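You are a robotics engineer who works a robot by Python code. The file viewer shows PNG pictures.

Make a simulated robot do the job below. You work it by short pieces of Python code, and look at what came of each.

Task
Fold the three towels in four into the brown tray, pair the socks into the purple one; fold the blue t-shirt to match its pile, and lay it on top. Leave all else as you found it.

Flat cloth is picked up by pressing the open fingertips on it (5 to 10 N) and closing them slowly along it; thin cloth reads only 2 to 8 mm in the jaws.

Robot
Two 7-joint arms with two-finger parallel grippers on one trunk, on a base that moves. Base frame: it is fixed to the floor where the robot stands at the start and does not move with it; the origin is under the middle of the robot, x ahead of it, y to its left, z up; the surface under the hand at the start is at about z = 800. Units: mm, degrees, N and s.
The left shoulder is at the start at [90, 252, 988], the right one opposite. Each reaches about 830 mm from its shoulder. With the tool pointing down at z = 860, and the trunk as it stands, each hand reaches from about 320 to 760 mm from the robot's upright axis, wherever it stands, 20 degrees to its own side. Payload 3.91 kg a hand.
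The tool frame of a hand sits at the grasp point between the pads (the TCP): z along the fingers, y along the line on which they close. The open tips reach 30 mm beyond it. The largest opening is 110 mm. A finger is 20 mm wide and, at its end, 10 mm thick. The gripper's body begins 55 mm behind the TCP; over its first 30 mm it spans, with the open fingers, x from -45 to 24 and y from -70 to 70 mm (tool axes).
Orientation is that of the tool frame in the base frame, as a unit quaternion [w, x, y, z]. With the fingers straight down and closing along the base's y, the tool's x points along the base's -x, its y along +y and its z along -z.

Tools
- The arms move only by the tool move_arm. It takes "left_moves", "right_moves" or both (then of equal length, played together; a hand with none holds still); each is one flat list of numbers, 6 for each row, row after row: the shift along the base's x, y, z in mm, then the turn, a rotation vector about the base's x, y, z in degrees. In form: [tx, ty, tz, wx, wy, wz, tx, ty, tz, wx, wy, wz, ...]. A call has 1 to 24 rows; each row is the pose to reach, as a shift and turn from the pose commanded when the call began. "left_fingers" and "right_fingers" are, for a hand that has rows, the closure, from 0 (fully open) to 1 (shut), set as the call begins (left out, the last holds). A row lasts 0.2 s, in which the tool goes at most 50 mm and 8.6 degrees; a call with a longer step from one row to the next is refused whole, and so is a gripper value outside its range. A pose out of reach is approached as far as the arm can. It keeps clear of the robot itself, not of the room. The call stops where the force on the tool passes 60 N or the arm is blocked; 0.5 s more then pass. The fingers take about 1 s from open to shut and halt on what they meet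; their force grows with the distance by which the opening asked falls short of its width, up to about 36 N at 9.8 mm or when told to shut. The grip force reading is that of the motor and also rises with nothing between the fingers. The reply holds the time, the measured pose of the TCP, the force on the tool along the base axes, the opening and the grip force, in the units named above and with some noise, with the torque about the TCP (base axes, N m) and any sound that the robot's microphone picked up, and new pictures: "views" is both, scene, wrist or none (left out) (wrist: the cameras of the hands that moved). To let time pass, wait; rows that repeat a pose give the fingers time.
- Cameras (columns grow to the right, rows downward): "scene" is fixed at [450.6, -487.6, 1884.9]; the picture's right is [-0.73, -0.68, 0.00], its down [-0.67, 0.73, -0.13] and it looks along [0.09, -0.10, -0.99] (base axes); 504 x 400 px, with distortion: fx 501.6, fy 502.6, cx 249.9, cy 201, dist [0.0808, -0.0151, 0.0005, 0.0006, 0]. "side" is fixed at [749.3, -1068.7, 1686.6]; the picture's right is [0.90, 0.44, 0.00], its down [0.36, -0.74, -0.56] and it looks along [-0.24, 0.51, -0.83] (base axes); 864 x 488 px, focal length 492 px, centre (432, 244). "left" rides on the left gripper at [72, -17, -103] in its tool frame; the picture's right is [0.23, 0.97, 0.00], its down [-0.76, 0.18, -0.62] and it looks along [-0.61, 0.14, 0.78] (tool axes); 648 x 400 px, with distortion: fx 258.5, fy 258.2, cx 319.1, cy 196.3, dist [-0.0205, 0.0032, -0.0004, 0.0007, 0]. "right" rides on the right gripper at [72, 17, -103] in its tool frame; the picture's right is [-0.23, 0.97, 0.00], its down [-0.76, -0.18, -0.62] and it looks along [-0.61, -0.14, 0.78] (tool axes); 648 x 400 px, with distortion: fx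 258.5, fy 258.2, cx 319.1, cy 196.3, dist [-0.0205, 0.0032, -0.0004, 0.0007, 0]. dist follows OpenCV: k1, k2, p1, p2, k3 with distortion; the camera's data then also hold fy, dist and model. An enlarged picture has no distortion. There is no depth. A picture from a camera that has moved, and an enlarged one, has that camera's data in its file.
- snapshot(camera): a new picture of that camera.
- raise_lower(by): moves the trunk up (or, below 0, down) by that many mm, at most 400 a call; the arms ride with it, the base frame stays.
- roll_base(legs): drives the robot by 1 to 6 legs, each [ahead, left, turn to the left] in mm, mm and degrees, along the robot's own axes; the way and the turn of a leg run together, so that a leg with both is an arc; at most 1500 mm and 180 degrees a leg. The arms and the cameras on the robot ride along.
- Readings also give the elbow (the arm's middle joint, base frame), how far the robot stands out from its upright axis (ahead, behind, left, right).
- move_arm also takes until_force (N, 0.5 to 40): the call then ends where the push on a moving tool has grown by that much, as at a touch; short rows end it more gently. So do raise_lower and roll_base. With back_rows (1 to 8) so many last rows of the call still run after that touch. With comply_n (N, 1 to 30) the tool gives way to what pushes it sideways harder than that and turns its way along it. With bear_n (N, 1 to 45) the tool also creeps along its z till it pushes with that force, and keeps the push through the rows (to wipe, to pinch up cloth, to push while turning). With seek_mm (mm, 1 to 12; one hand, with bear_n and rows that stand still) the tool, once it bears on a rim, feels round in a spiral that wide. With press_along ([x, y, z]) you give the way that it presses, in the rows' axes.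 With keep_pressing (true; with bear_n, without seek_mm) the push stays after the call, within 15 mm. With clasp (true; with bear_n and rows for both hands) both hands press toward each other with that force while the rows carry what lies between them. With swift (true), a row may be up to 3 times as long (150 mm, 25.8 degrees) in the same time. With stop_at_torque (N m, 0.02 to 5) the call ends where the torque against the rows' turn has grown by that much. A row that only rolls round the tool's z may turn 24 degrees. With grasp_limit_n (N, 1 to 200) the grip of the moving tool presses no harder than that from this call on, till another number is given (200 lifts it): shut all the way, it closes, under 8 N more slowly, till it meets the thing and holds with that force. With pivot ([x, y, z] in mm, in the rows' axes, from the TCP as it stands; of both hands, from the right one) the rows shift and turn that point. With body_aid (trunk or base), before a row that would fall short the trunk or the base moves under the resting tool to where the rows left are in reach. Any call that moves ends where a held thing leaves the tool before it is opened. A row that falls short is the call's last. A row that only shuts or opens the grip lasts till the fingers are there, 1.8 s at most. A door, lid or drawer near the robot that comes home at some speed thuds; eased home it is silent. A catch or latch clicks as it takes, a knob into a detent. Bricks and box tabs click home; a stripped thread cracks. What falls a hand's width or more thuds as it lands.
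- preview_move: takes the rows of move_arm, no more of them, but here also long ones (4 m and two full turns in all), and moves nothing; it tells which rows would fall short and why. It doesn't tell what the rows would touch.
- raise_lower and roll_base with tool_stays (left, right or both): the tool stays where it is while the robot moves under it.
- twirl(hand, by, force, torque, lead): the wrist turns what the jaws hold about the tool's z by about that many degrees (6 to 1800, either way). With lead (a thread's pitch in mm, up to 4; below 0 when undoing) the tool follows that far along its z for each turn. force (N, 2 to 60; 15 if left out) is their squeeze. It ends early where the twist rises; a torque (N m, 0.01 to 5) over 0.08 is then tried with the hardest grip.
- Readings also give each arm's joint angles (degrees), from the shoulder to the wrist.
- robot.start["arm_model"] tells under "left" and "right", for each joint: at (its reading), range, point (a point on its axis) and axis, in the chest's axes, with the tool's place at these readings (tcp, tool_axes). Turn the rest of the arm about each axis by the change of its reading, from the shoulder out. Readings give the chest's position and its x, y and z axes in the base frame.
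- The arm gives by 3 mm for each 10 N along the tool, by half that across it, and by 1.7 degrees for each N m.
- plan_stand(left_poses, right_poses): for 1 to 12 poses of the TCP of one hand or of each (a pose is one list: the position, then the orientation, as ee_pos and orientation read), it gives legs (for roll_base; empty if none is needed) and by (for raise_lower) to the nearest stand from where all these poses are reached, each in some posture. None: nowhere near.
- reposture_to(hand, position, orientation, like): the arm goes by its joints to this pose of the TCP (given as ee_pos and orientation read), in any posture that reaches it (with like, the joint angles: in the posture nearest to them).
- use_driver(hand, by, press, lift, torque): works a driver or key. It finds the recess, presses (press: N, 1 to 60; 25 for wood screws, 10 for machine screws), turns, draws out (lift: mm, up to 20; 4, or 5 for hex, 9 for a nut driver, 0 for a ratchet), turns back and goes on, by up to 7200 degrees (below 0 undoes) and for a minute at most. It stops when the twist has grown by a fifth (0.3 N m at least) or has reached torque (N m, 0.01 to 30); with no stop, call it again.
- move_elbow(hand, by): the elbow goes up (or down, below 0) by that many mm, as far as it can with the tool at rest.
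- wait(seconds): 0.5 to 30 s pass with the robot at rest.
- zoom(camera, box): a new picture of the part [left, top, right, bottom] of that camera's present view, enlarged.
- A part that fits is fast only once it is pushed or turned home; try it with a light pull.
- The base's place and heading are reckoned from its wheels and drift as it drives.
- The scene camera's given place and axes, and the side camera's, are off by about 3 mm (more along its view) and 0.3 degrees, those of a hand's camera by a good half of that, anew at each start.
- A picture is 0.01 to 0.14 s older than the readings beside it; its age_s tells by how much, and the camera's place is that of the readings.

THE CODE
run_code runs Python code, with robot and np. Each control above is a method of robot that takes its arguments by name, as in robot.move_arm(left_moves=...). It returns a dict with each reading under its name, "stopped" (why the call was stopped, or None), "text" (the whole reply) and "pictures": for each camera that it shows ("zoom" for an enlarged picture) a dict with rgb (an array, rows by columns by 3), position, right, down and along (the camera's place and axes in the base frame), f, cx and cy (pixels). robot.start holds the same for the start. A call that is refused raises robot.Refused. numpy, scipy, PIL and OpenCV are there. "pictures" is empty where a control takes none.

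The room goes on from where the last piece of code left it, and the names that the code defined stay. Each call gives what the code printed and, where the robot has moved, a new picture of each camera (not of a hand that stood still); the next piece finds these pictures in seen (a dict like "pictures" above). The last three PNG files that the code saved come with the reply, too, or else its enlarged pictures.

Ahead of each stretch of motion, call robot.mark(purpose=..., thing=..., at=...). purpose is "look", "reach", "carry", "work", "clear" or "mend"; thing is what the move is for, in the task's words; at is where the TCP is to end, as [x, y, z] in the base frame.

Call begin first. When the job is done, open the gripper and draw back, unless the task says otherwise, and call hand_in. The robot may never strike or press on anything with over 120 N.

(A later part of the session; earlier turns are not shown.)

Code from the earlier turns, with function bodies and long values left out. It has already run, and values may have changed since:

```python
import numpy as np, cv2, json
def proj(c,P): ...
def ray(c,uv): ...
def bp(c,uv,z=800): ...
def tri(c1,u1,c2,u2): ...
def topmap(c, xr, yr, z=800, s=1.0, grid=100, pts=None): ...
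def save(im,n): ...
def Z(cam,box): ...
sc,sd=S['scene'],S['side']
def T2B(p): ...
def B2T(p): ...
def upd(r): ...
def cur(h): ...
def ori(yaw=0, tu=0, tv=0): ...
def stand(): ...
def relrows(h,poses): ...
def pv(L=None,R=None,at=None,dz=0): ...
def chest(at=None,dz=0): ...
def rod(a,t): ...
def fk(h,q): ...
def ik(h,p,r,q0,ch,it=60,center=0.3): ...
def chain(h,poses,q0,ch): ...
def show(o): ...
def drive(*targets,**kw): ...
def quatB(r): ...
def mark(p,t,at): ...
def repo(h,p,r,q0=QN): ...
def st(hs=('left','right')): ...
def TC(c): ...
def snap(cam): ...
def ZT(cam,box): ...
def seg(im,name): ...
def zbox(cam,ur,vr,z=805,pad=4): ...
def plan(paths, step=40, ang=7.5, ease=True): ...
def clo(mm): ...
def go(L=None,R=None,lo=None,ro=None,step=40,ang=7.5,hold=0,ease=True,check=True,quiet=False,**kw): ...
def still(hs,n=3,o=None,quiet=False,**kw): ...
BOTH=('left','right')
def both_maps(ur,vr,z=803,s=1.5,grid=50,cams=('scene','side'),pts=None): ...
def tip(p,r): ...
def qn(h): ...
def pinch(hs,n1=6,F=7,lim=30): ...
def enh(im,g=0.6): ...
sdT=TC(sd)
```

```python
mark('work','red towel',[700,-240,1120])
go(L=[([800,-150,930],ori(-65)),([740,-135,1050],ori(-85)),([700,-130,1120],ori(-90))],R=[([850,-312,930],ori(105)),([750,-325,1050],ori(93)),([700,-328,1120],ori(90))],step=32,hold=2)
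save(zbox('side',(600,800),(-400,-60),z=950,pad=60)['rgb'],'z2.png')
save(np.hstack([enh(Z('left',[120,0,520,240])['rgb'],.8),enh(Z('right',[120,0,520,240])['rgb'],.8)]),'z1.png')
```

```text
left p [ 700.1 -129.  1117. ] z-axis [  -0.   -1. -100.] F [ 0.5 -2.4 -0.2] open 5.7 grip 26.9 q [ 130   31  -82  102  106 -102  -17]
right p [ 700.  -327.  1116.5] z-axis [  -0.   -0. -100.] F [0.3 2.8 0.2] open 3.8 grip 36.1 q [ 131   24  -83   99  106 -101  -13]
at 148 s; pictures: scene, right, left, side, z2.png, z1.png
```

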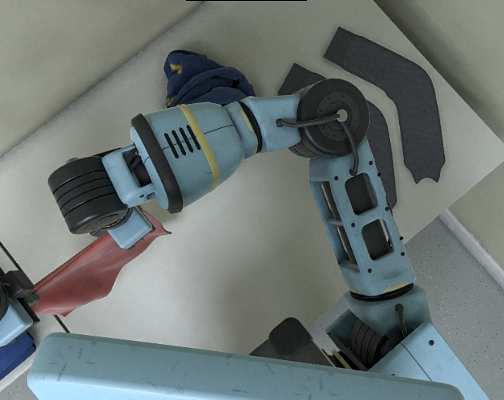

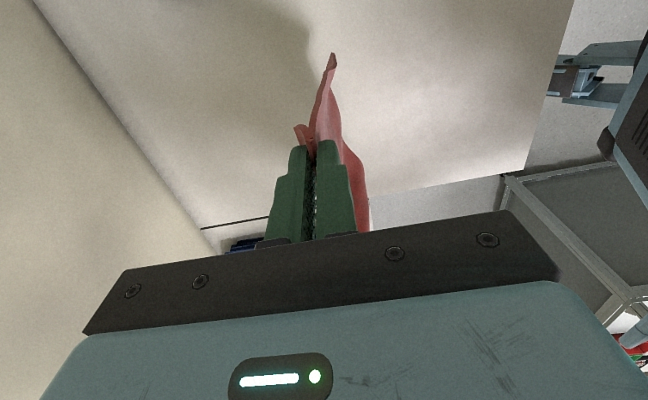

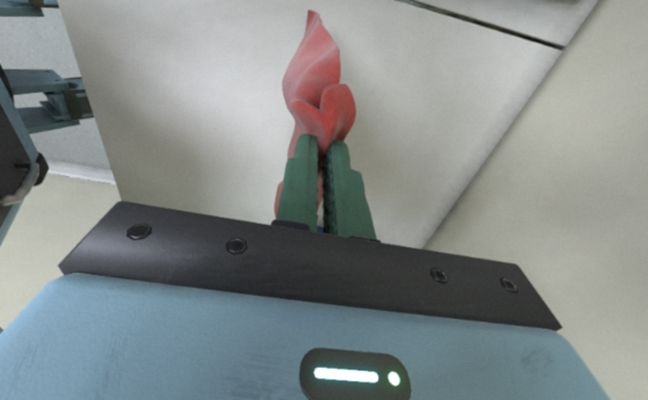

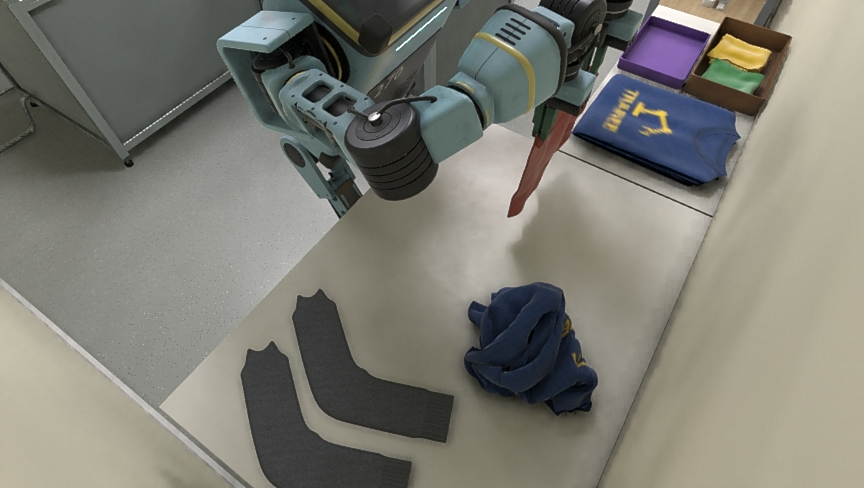

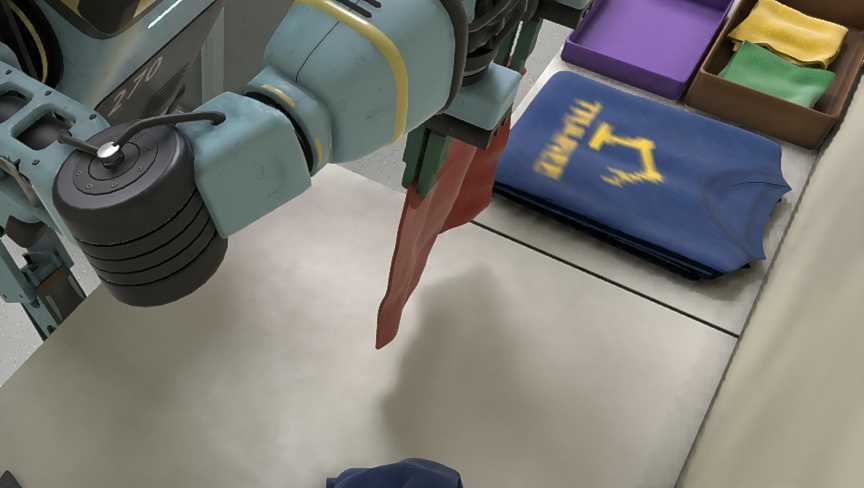

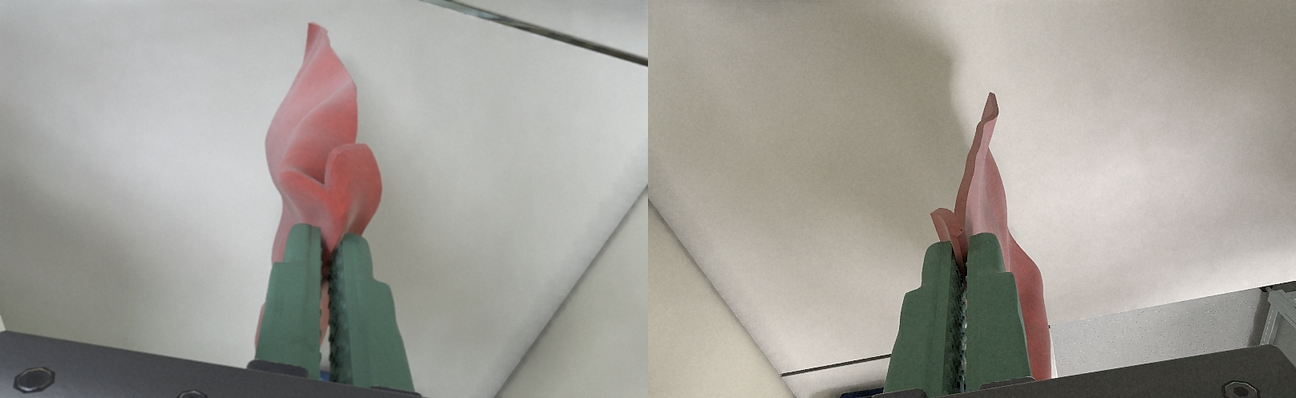

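```python
pts=[(630,1075),(605,1040),(650,1005),(740,940),(800,892)]
go(L=[tip([u,-132,z],ori(-90)) for u,z in pts],R=[tip([u,-328,z],ori(90)) for u,z in pts],step=28,hold=1)
save(both_maps((560,880),(-400,-40),z=805,s=1.7),'m1.png')
save(both_maps((560,880),(-400,-40),z=803,s=1.7,cams=('left','right')),'m2.png')
```

```text
left p [ 800.  -132.2  921.5] z-axis [   1.    1. -100.] F [ 0.7 -0.1 -0.3] open 5.7 grip 26.7 q [112  24 -93  83  87 -86 -32]
right p [ 800.5 -329.2  921.5] z-axis [   0.    1. -100.] F [0.4 0.3 0.7] open 3.8 grip 35.7 q [113  19 -93  80  88 -85 -29]
at 155 s; pictures: scene, right, left, side, m1.png, m2.png
```

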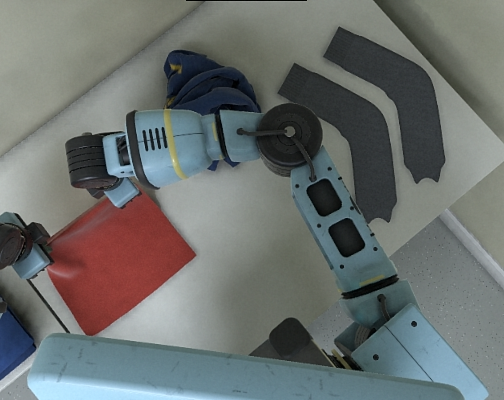

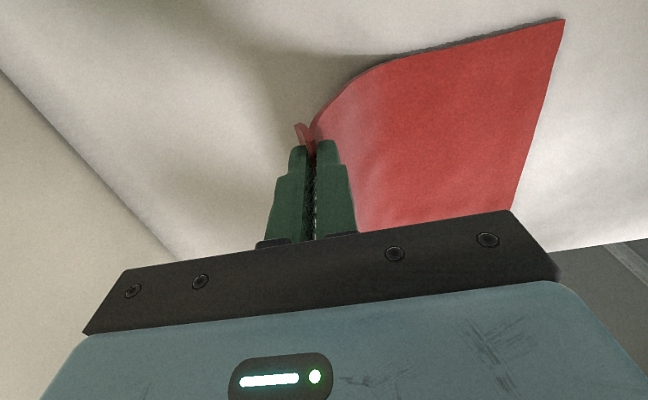

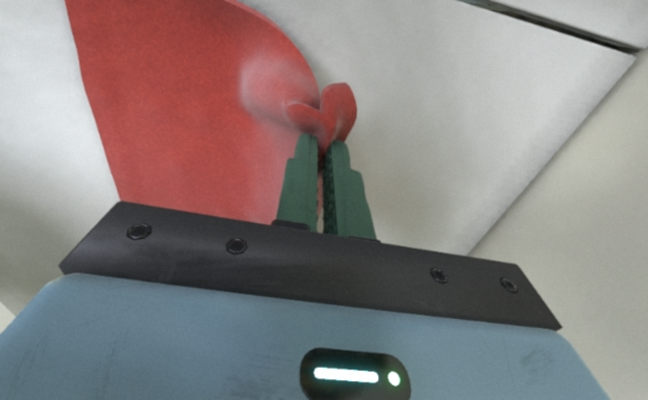

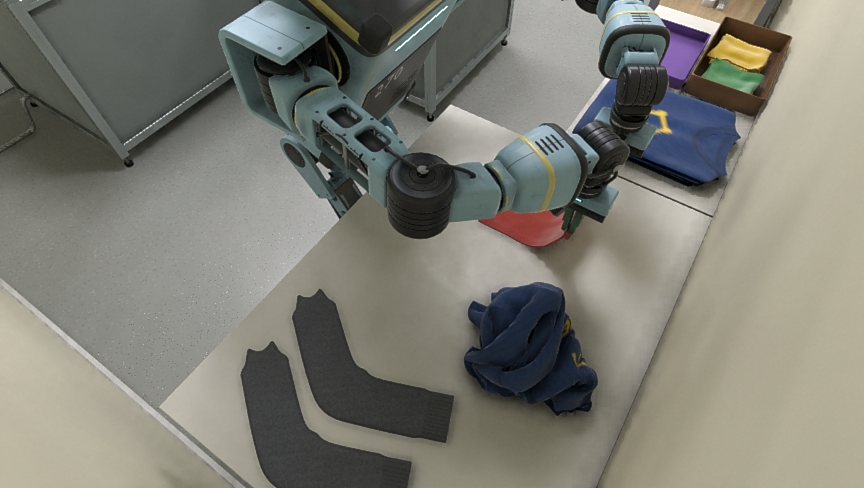

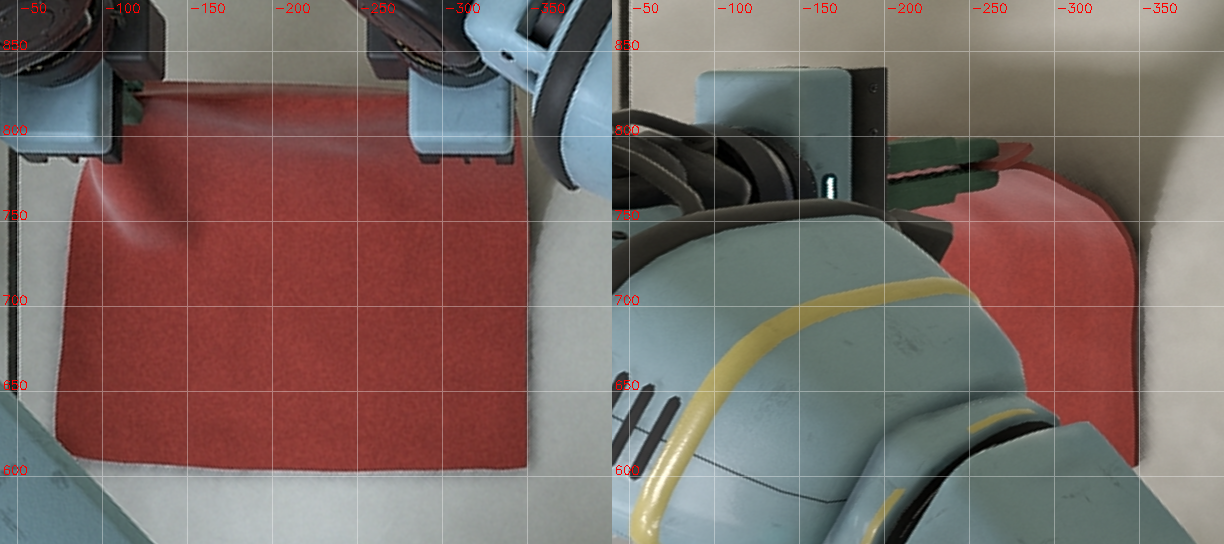

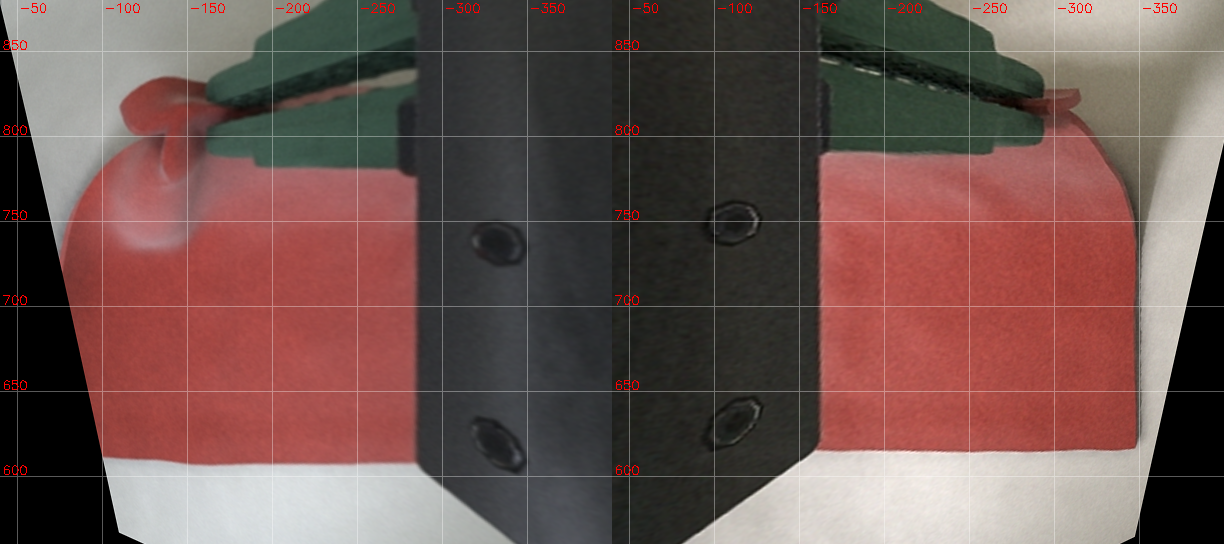

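```python
save(enh(Z('scene',[40,280,130,350])['rgb'],0.8),'z1.png')
save(enh(Z('left',[40,0,400,200])['rgb'],0.8),'z2.png')
```

```text
at 155 s; pictures: z1.png, z2.png
```

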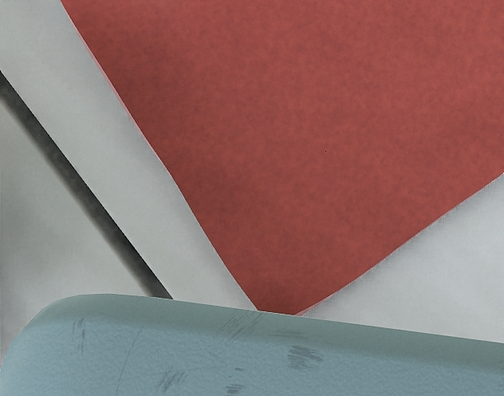

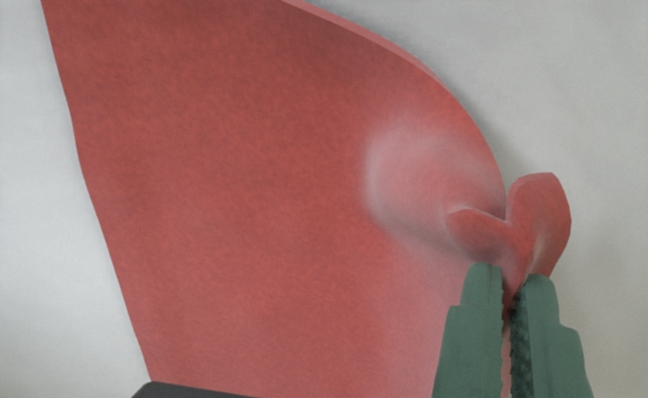

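```python
arc=[(755,880,12),(700,856,24),(660,821,30)]
go(L=[tip([u-3,-133,z],ori(-90,t)) for u,z,t in arc],R=[tip([u+2,-328,z],ori(90,t)) for u,z,t in arc],step=20)
mark('clear','red towel',[650,-230,865])
go(L=[tip([654,-133,836],ori(-90,18)),tip([652,-133,840],ori(-90,4))],R=[tip([659,-328,836],ori(90,18)),tip([657,-328,840],ori(90,4))],lo=80,ro=80,step=7,ang=4,hold=3)
save(np.hstack([enh(Z('left',[160,0,480,240])['rgb'],.8),enh(Z('right',[160,0,480,240])['rgb'],.8)]),'z1.png')
save(both_maps((560,820),(-400,-40),z=807,s=1.7),'m1.png')
```

```text
left p [ 641.7 -132.5  847.5] z-axis [ 49.  -1. -87.] F [ 1.  -0.4  1.1] open 5.3 grip 26.4 q [ 104   35 -108  132   37  -85   16]
right p [ 646.8 -327.5  847.6] z-axis [ 49.  -0. -87.] F [ 0.7 -0.   0.4] open 3.8 grip 35.9 q [ 107   25 -110  128   41  -86   22]
left p [ 650.7 -133.6  869.6] z-axis [   7.    0. -100.] F [0.7 0.3 0. ] open 79.8 grip 0.1 q [ 108   35 -100  120   74  -81   -3]
right p [ 654.9 -327.9  870.3] z-axis [   8.   -0. -100.] F [0.2 0.2 0.4] open 80.2 grip 0.0 q [ 110   27 -101  116   75  -80    1]
at 159 s; pictures: scene, right, left, side, z1.png, m1.png
```

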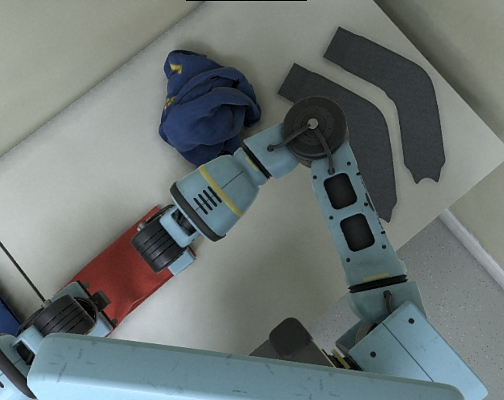

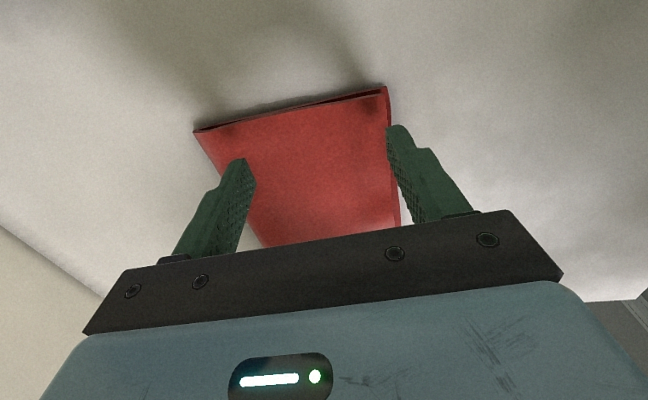

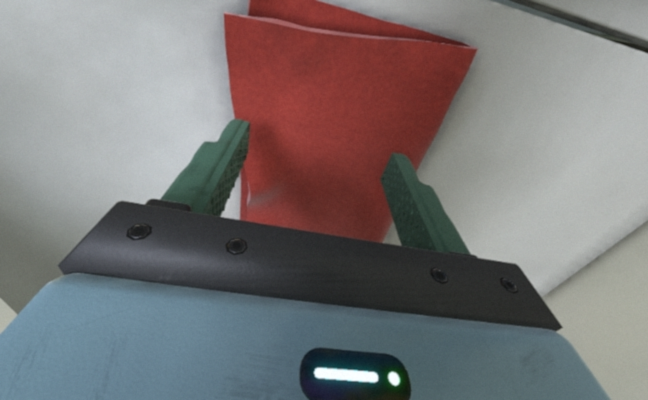

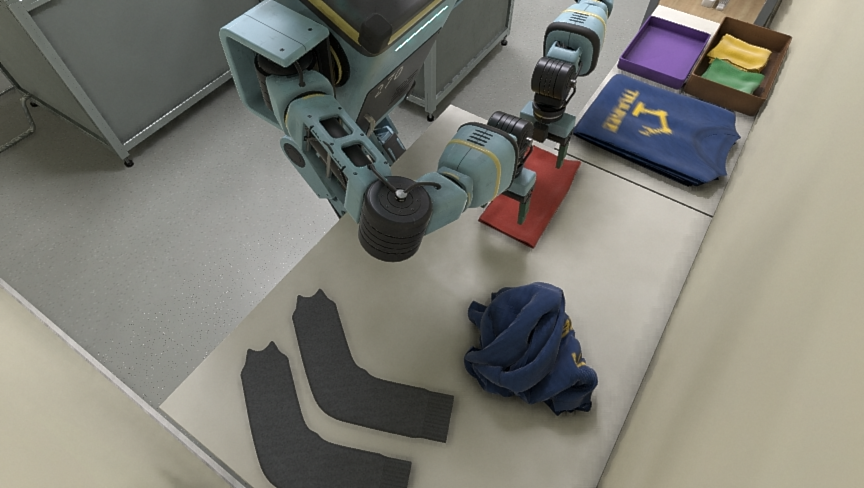

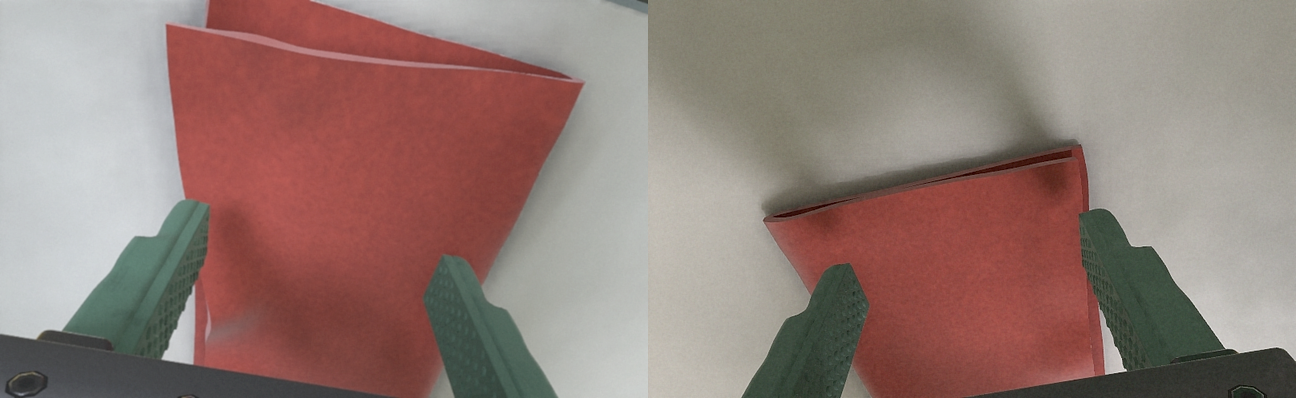

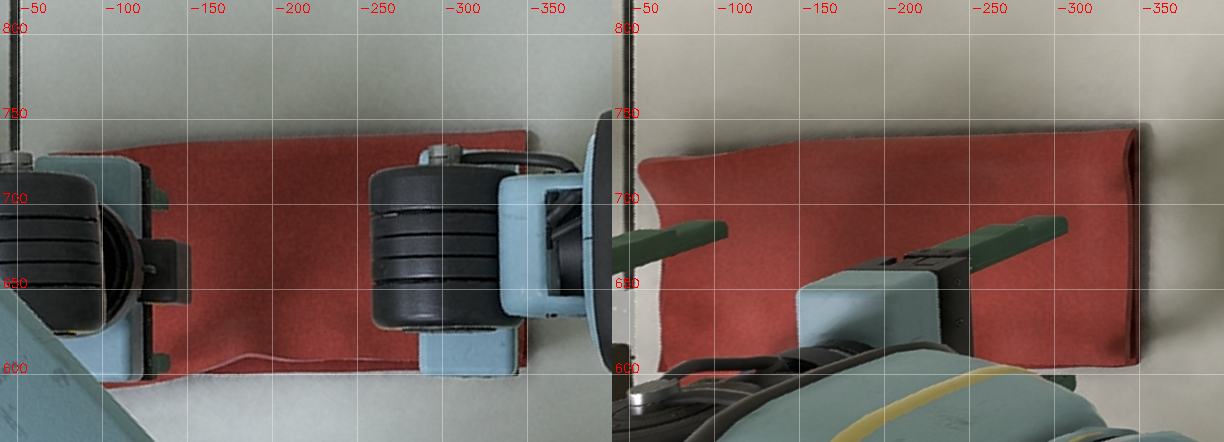

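```python
mark('reach','red towel',[680,-317,835])
go(L=[([660,-110,920],ori(-70)),([680,-30,975],ori(-20))],R=[([668,-322,880],ori(50)),([678,-317,875],ori(0))],ro=46,step=35)
drive((240,-60,0),tool_stays='right')
st()
save(np.hstack([topmap(zbox('scene',(560,820),(-400,-40)),(560,820),(-400,-40),z=809,s=1.7,grid=50),topmap(snap('right'),(560,820),(-400,-40),z=806,s=1.7,grid=50)]),'m1.png')
```

```text
left p [679.5 -29.7 975. ] z-axis [  -0.   -0. -100.] F [0.8 0.2 0.3] open 79.8 grip 0.1 q [118  51 -91 118  92 -90  46]
right p [ 677.9 -317.1  874.5] z-axis [   0.    1. -100.] F [0.2 0.  0.4] open 45.2 grip 0.0 q [106  25 -94 107  79 -85  83]
drive [[ -2. 193.  -0.]] None -> stand [238.8 -49.    0.3]
left p [675.5 174.2 975. ] z-axis [  -0.   -0. -100.] F [0.5 0.2 0.1] open 79.8 grip 0.2 q [118  51 -91 118  92 -90  46]
right p [ 678.1 -303.9  874.5] z-axis [  -0.    0. -100.] F [0.2 0.  0.5] open 45.2 grip 0.0 q [106  56 -94 116  80 -81  62]
at 167 s; pictures: scene, right, left, side, m1.png
```

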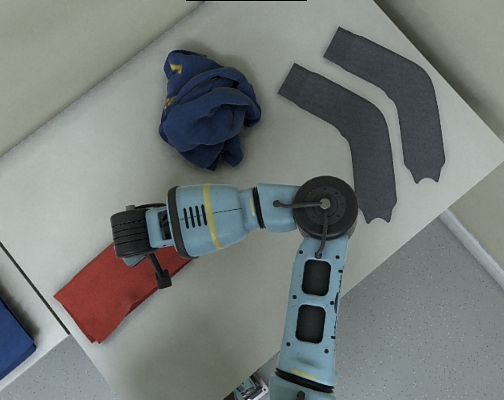

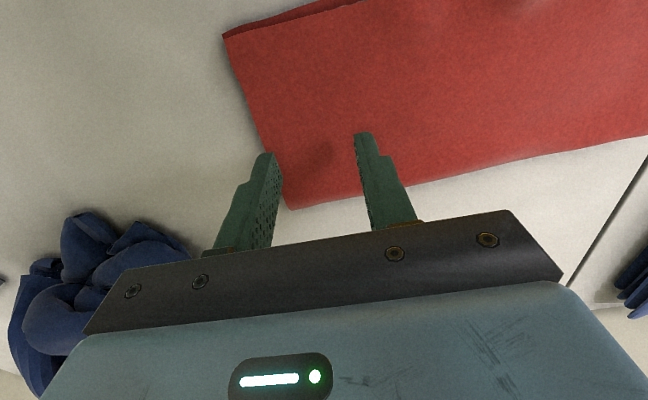

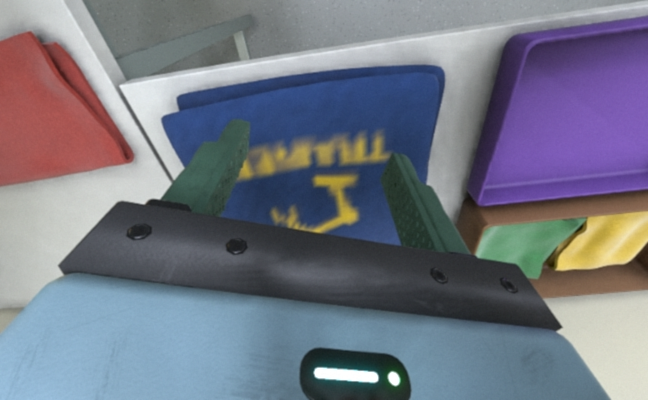

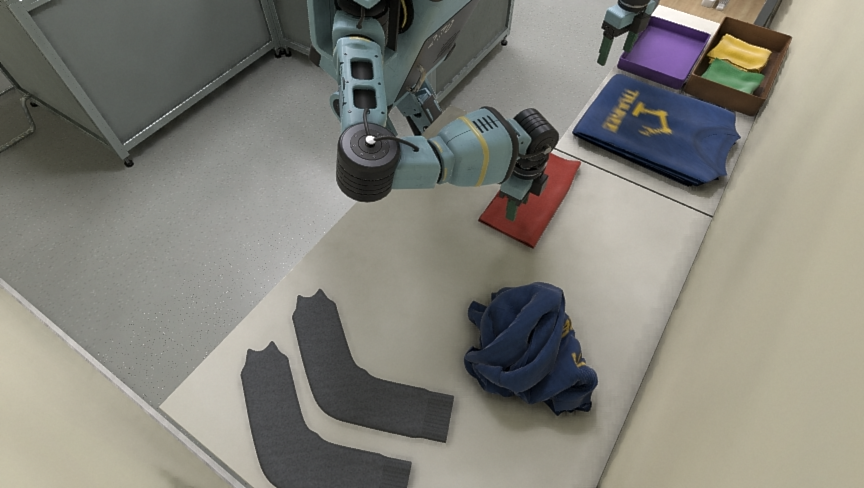

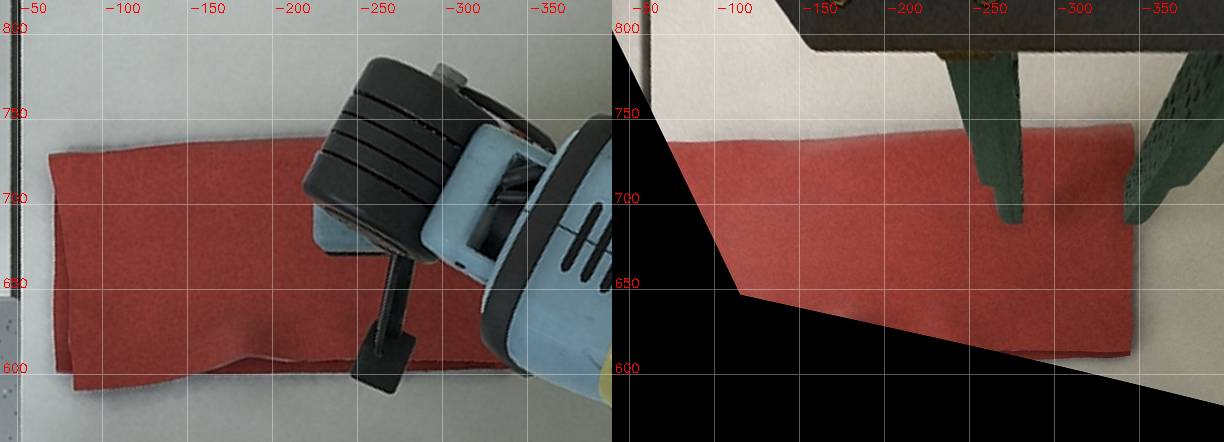

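```python
PILE_L=snap('left')
go(R=[([679,-314,839],ori(1))],step=20)
pinch(('right',))
save(both_maps((560,820),(-400,-40),z=809,s=1.7),'m1.png')
save(np.hstack([topmap(PILE_L,(620,1060),(-30,380),z=840,s=1.4,grid=50),topmap(zbox('side',(620,1060),(-30,380),z=845),(620,1060),(-30,380),z=845,s=1.4,grid=50)]),'m2.png')
```

```text
right p [ 679.5 -313.8  838.9] z-axis [  -0.    0. -100.] F [0.2 0.  0.5] open 45.2 grip 0.1 q [102  56 -96 114  77 -78  59]
right p [ 679.3 -313.4  834. ] z-axis [  -0.    0. -100.] F [-0.5 -0.8  6.4] open 44.8 grip 0.1 q [102  56 -96 113  76 -77  59]
dt 2.2
right p [ 679.2 -313.2  834.5] z-axis [   0.   -0. -100.] F [-0.9 -0.6  7.2] open 8.7 grip 27.0 q [102  56 -96 113  76 -77  59]
at 172 s; pictures: scene, right, side, m1.png, m2.png
```

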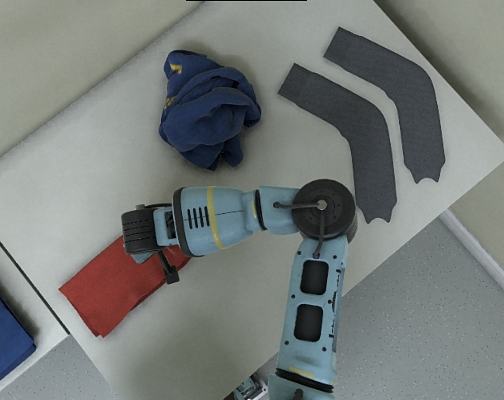

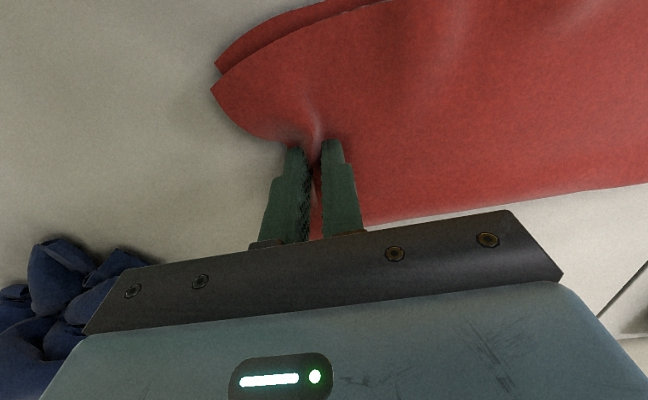

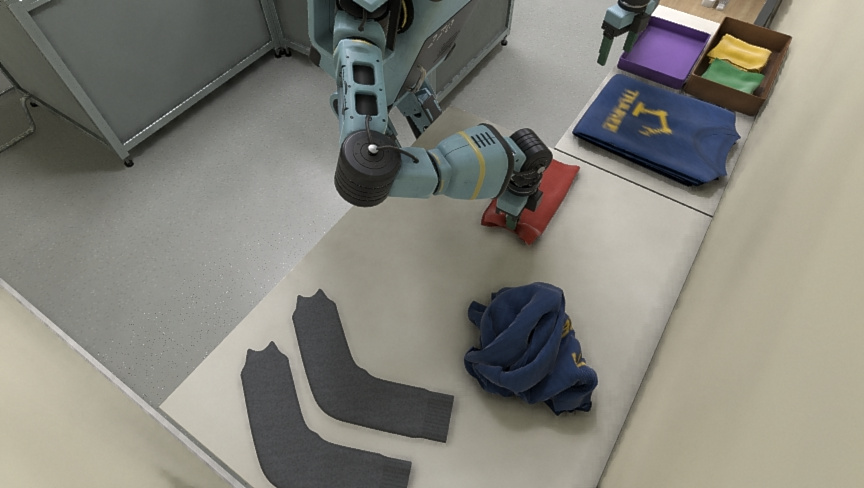

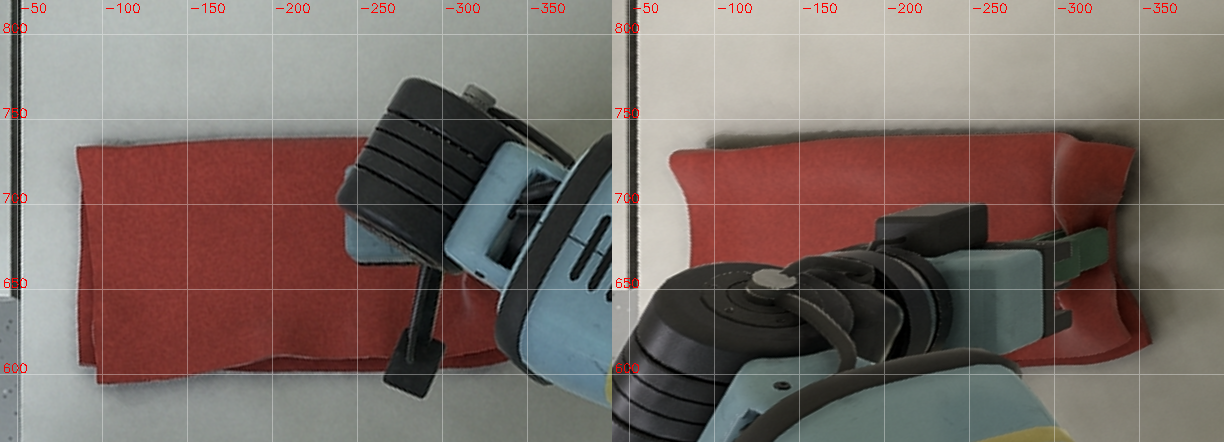

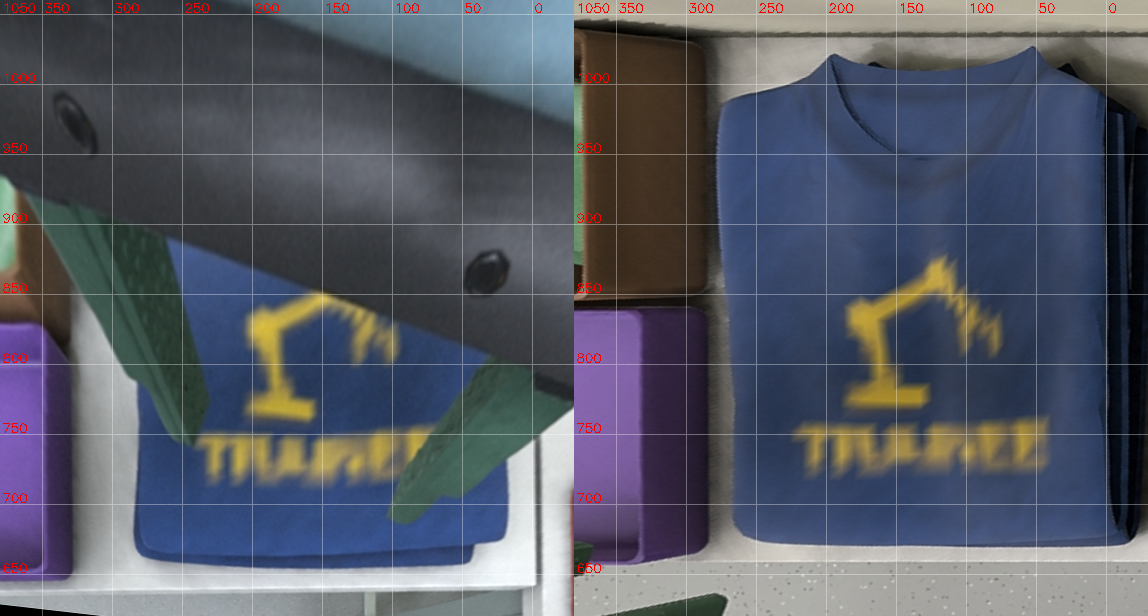

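```python
arc=[(-306,832,3,0),(-273,866,12,.2),(-224,880,22,.5),(-171,864,32,.8),(-131,829,38,1)]
mark('work','red towel',[675,-113,852])
go(R=[tip([679-3*f,v,z],ori(1,0,-t)) for v,z,t,f in arc],step=22)
mark('clear','red towel',[676,-70,880])
go(R=[tip([676,-127,833],ori(1,0,-32)),tip([676,-102,830],ori(1,0,-20)),tip([676,-73,846],ori(1,0,-10))],ro=50,step=10,ang=4,hold=2)
save(enh(Z('right',[40,0,420,240])['rgb'],.8),'z1.png')
save(both_maps((560,820),(-300,-20),z=815,s=1.7,cams=('side','right')),'m1.png')
```

```text
right p [ 674.7 -112.8  849.9] z-axis [ -0. -61. -79.] F [-0.1 -0.   0.6] open 7.6 grip 28.3 q [ 115    0 -116   86   89 -102   86]
right p [677.5 -68.7 875.5] z-axis [ -0. -17. -99.] F [ 0.  -0.1  0.2] open 49.8 grip 0.1 q [ 115   10 -105   97   88  -85   86]
at 177 s; pictures: scene, right, side, z1.png, m1.png
```

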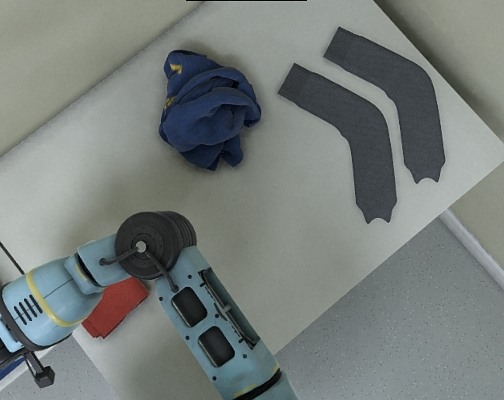

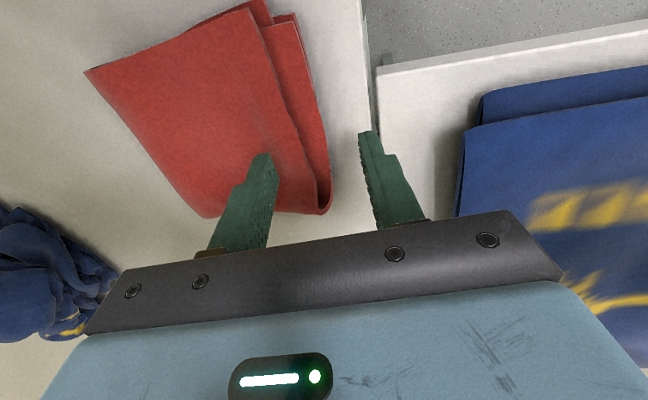

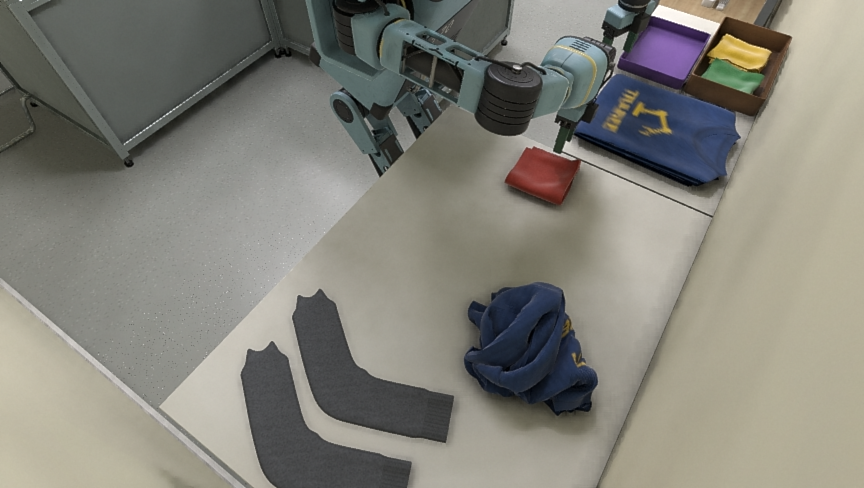

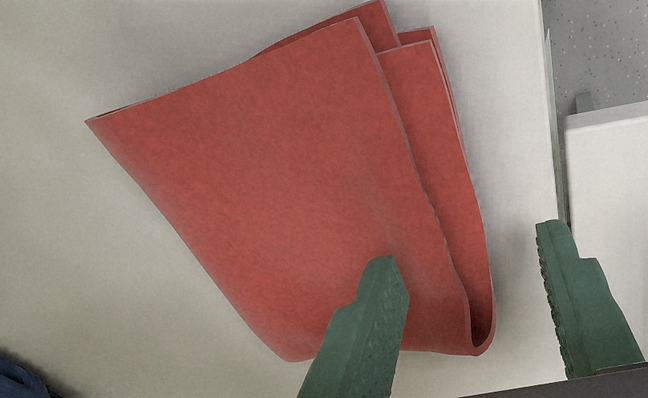

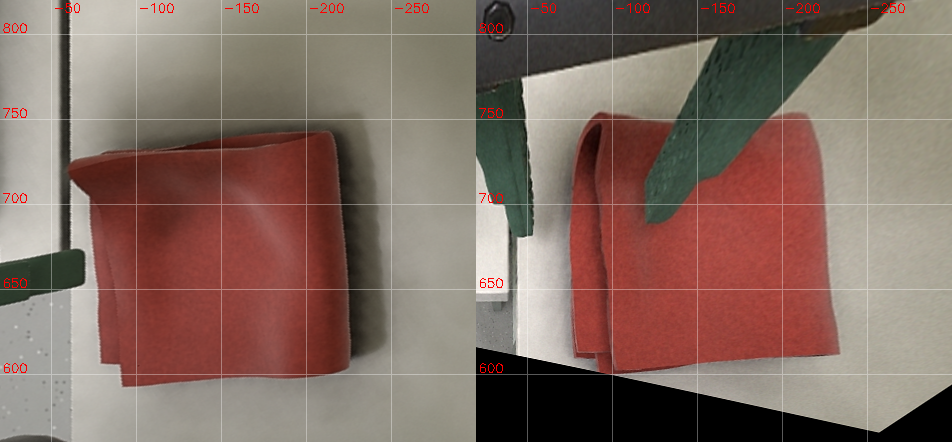

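```python
mark('reach','folded red towel',[676,-157,842])
go(R=[([676,-125,888],ori(1,0,-4)),([676,-157,876],ori(1)),([676,-157,848],ori(1))],ro=64,step=25)
pinch(('right',),F=8)
mark('carry','folded red towel',[938,580,870])
go(R=[([676,-157,865],ori(1)),([690,-130,985],ori(0))],step=22)
save(enh(Z('right',[160,0,480,240])['rgb'],.8),'z1.png')
```

```text
right p [ 675.3 -156.9  848.2] z-axis [   0.    0. -100.] F [0.3 0.  0.5] open 63.8 grip 0.0 q [ 112   30 -106  109   81  -74   80]
right p [ 675.2 -156.6  841.1] z-axis [   0.   -0. -100.] F [ 0.  -0.9  6.9] open 63.8 grip 0.2 q [ 111   30 -106  109   80  -74   80]
dt 2.5
right p [ 675.1 -156.   840.5] z-axis [   0.   -0. -100.] F [-0.2 -1.3  7.9] open 15.6 grip 27.4 q [ 111   30 -106  109   80  -74   80]
right p [ 689.7 -130.4  982.2] z-axis [  -0.   -0. -100.] F [ 0.1 -0.1  0. ] open 15.2 grip 26.1 q [123  28 -96 107  96 -86  80]
at 185 s; pictures: scene, right, side, z1.png
```

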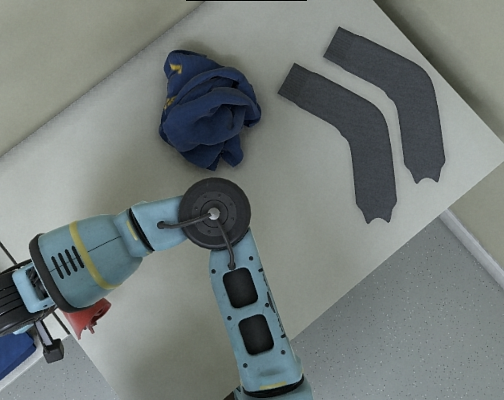

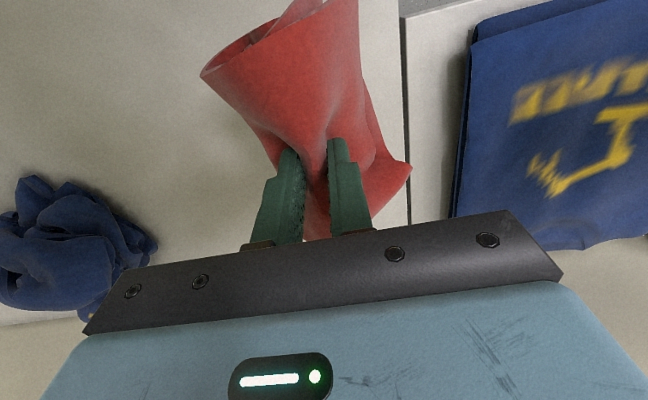

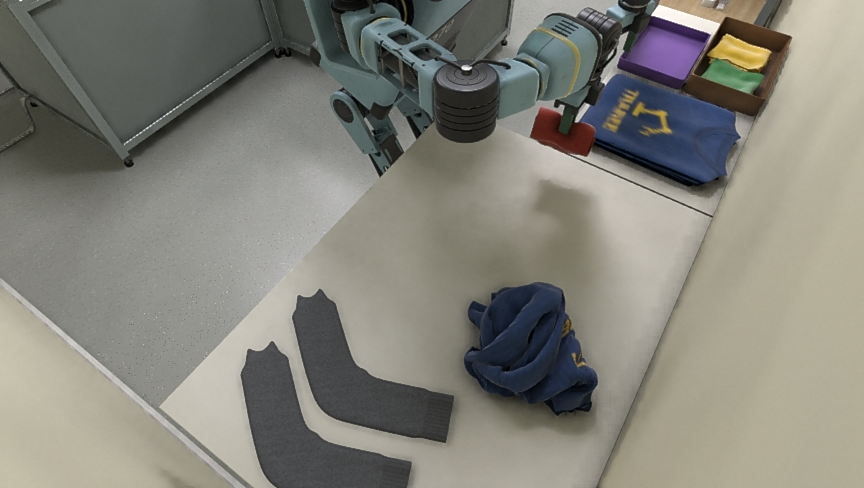

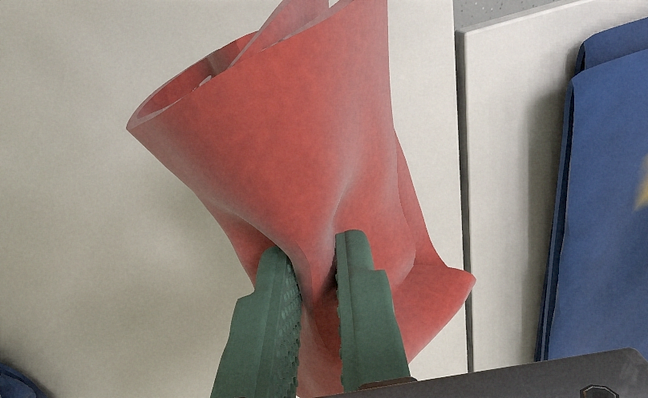

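```python
drive((250,300,0),(400,590,0))
go(R=[([925,575,975],ori(0))],step=30)
save(np.hstack([topmap(snap('right'),(820,1060),(320,720),z=z,s=1.6,grid=50) for z in(860,825)]),'m1.png')
```

```text
drive [[ 13. 349.  -0.]
 [150. 290.   0.]] None -> stand [394.6 598.2   0.1]
right p [925.  574.3 974.5] z-axis [   0.    0. -100.] F [-0.   0.2  0.1] open 15.2 grip 26.1 q [120  13 -94  83  95 -87  69]
at 193 s; pictures: scene, right, left, side, m1.png
```

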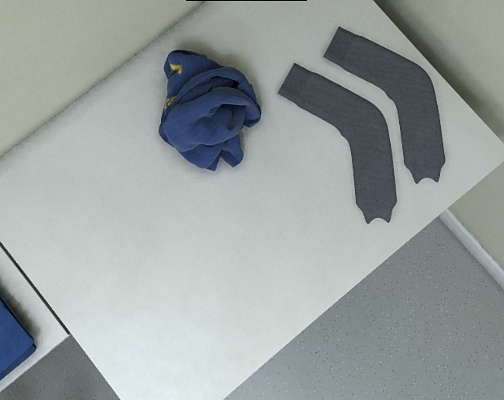

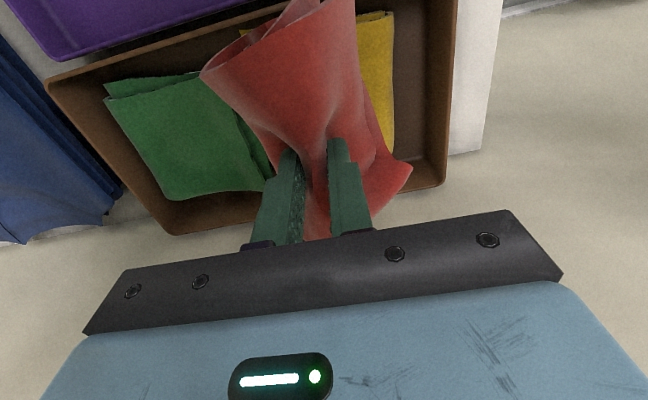

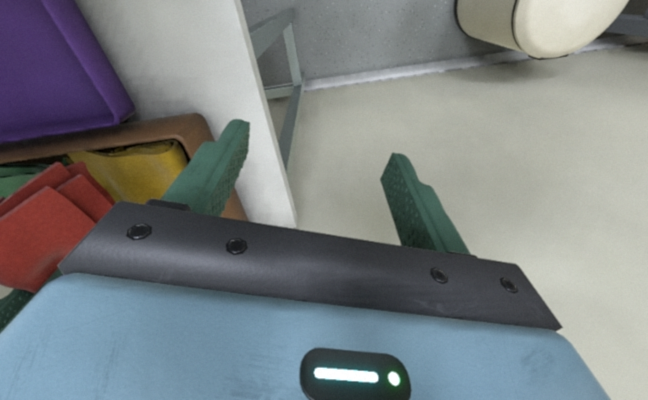

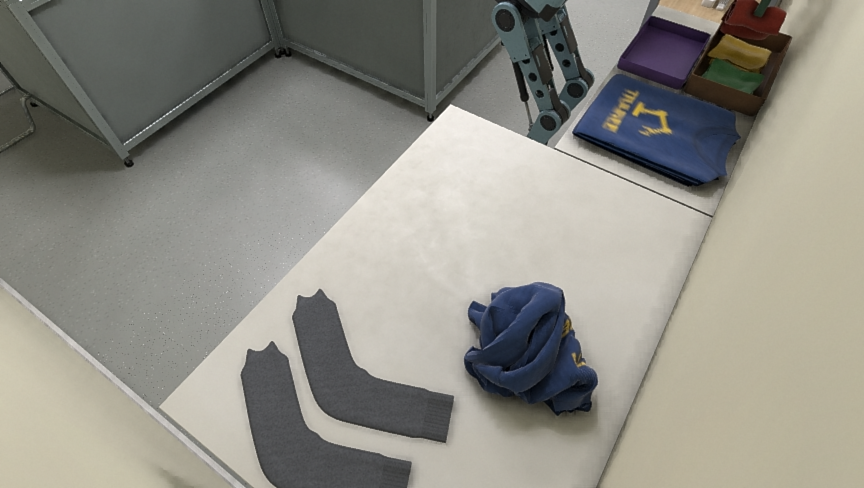

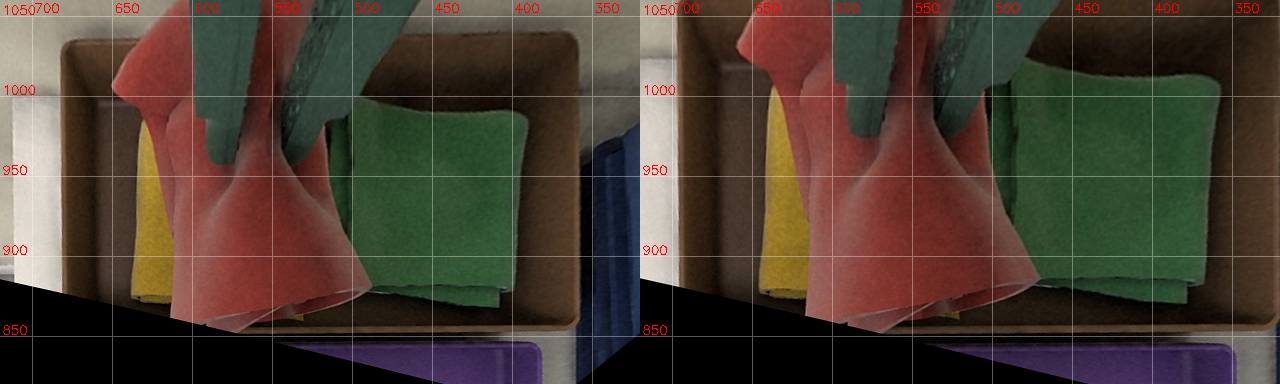

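```python
go(R=[tip([944,612,925],ori(0,0,-12)),tip([944,622,895],ori(0,0,-24)),tip([944,602,868],ori(0,0,-24)),tip([944,573,852],ori(0,0,-13)),tip([944,575,843],ori(0,0,0))],step=14,ang=5)
save(enh(Z('right',[160,0,480,240])['rgb'],.8),'z1.png')
still(('right',),n=5,bear_n=5)
for o in (32,48,64): still(('right',),n=3,o=o,bear_n=5)
mark('clear','folded red towel',[880,480,985])
go(R=[([944,575,905],ori(0)),([880,500,985],ori(0))],step=25)
save(enh(Z('side',[690,15,795,105])['rgb']),'z2.png')
save(np.hstack([enh(Z('right',[330,0,600,220])['rgb'],.8),enh(Z('left',[0,100,200,300])['rgb'],.8)]),'z3.png')
```

```text
right p [943.6 573.7 875.4] z-axis [   0.   -1. -100.] F [-0.6 -0.8  3.3] open 13.3 grip 27.9 q [ 112   10 -100   75   90  -79   65]
dt 1.2
right p [944.1 574.2 874.1] z-axis [   0.   -1. -100.] F [-0.8 -1.2  3.9] open 13.3 grip 27.9 q [ 112   10 -100   75   89  -79   65]
dt 1.0
right p [943.1 574.2 871.7] z-axis [   1.    0. -100.] F [-0.1 -0.3  2.9] open 32.3 grip 0.1 q [ 112   11 -100   75   89  -78   66]
dt 1.1
right p [943.1 575.  869.8] z-axis [   1.    0. -100.] F [-0.   0.1  2.9] open 48.3 grip 0.0 q [ 111   10 -101   75   89  -78   66]
dt 1.1
right p [943.3 574.5 868. ] z-axis [   0.    0. -100.] F [-0.3  0.3  3.4] open 64.2 grip 0.1 q [ 111   10 -100   75   89  -78   65]
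right p [880.3 499.8 984.7] z-axis [  -0.   -0. -100.] F [0.4 0.3 0.3] open 64.2 grip 0.0 q [122  28 -95 102  96 -87  73]
at 203 s; pictures: scene, right, side, z1.png, z2.png, z3.png
```

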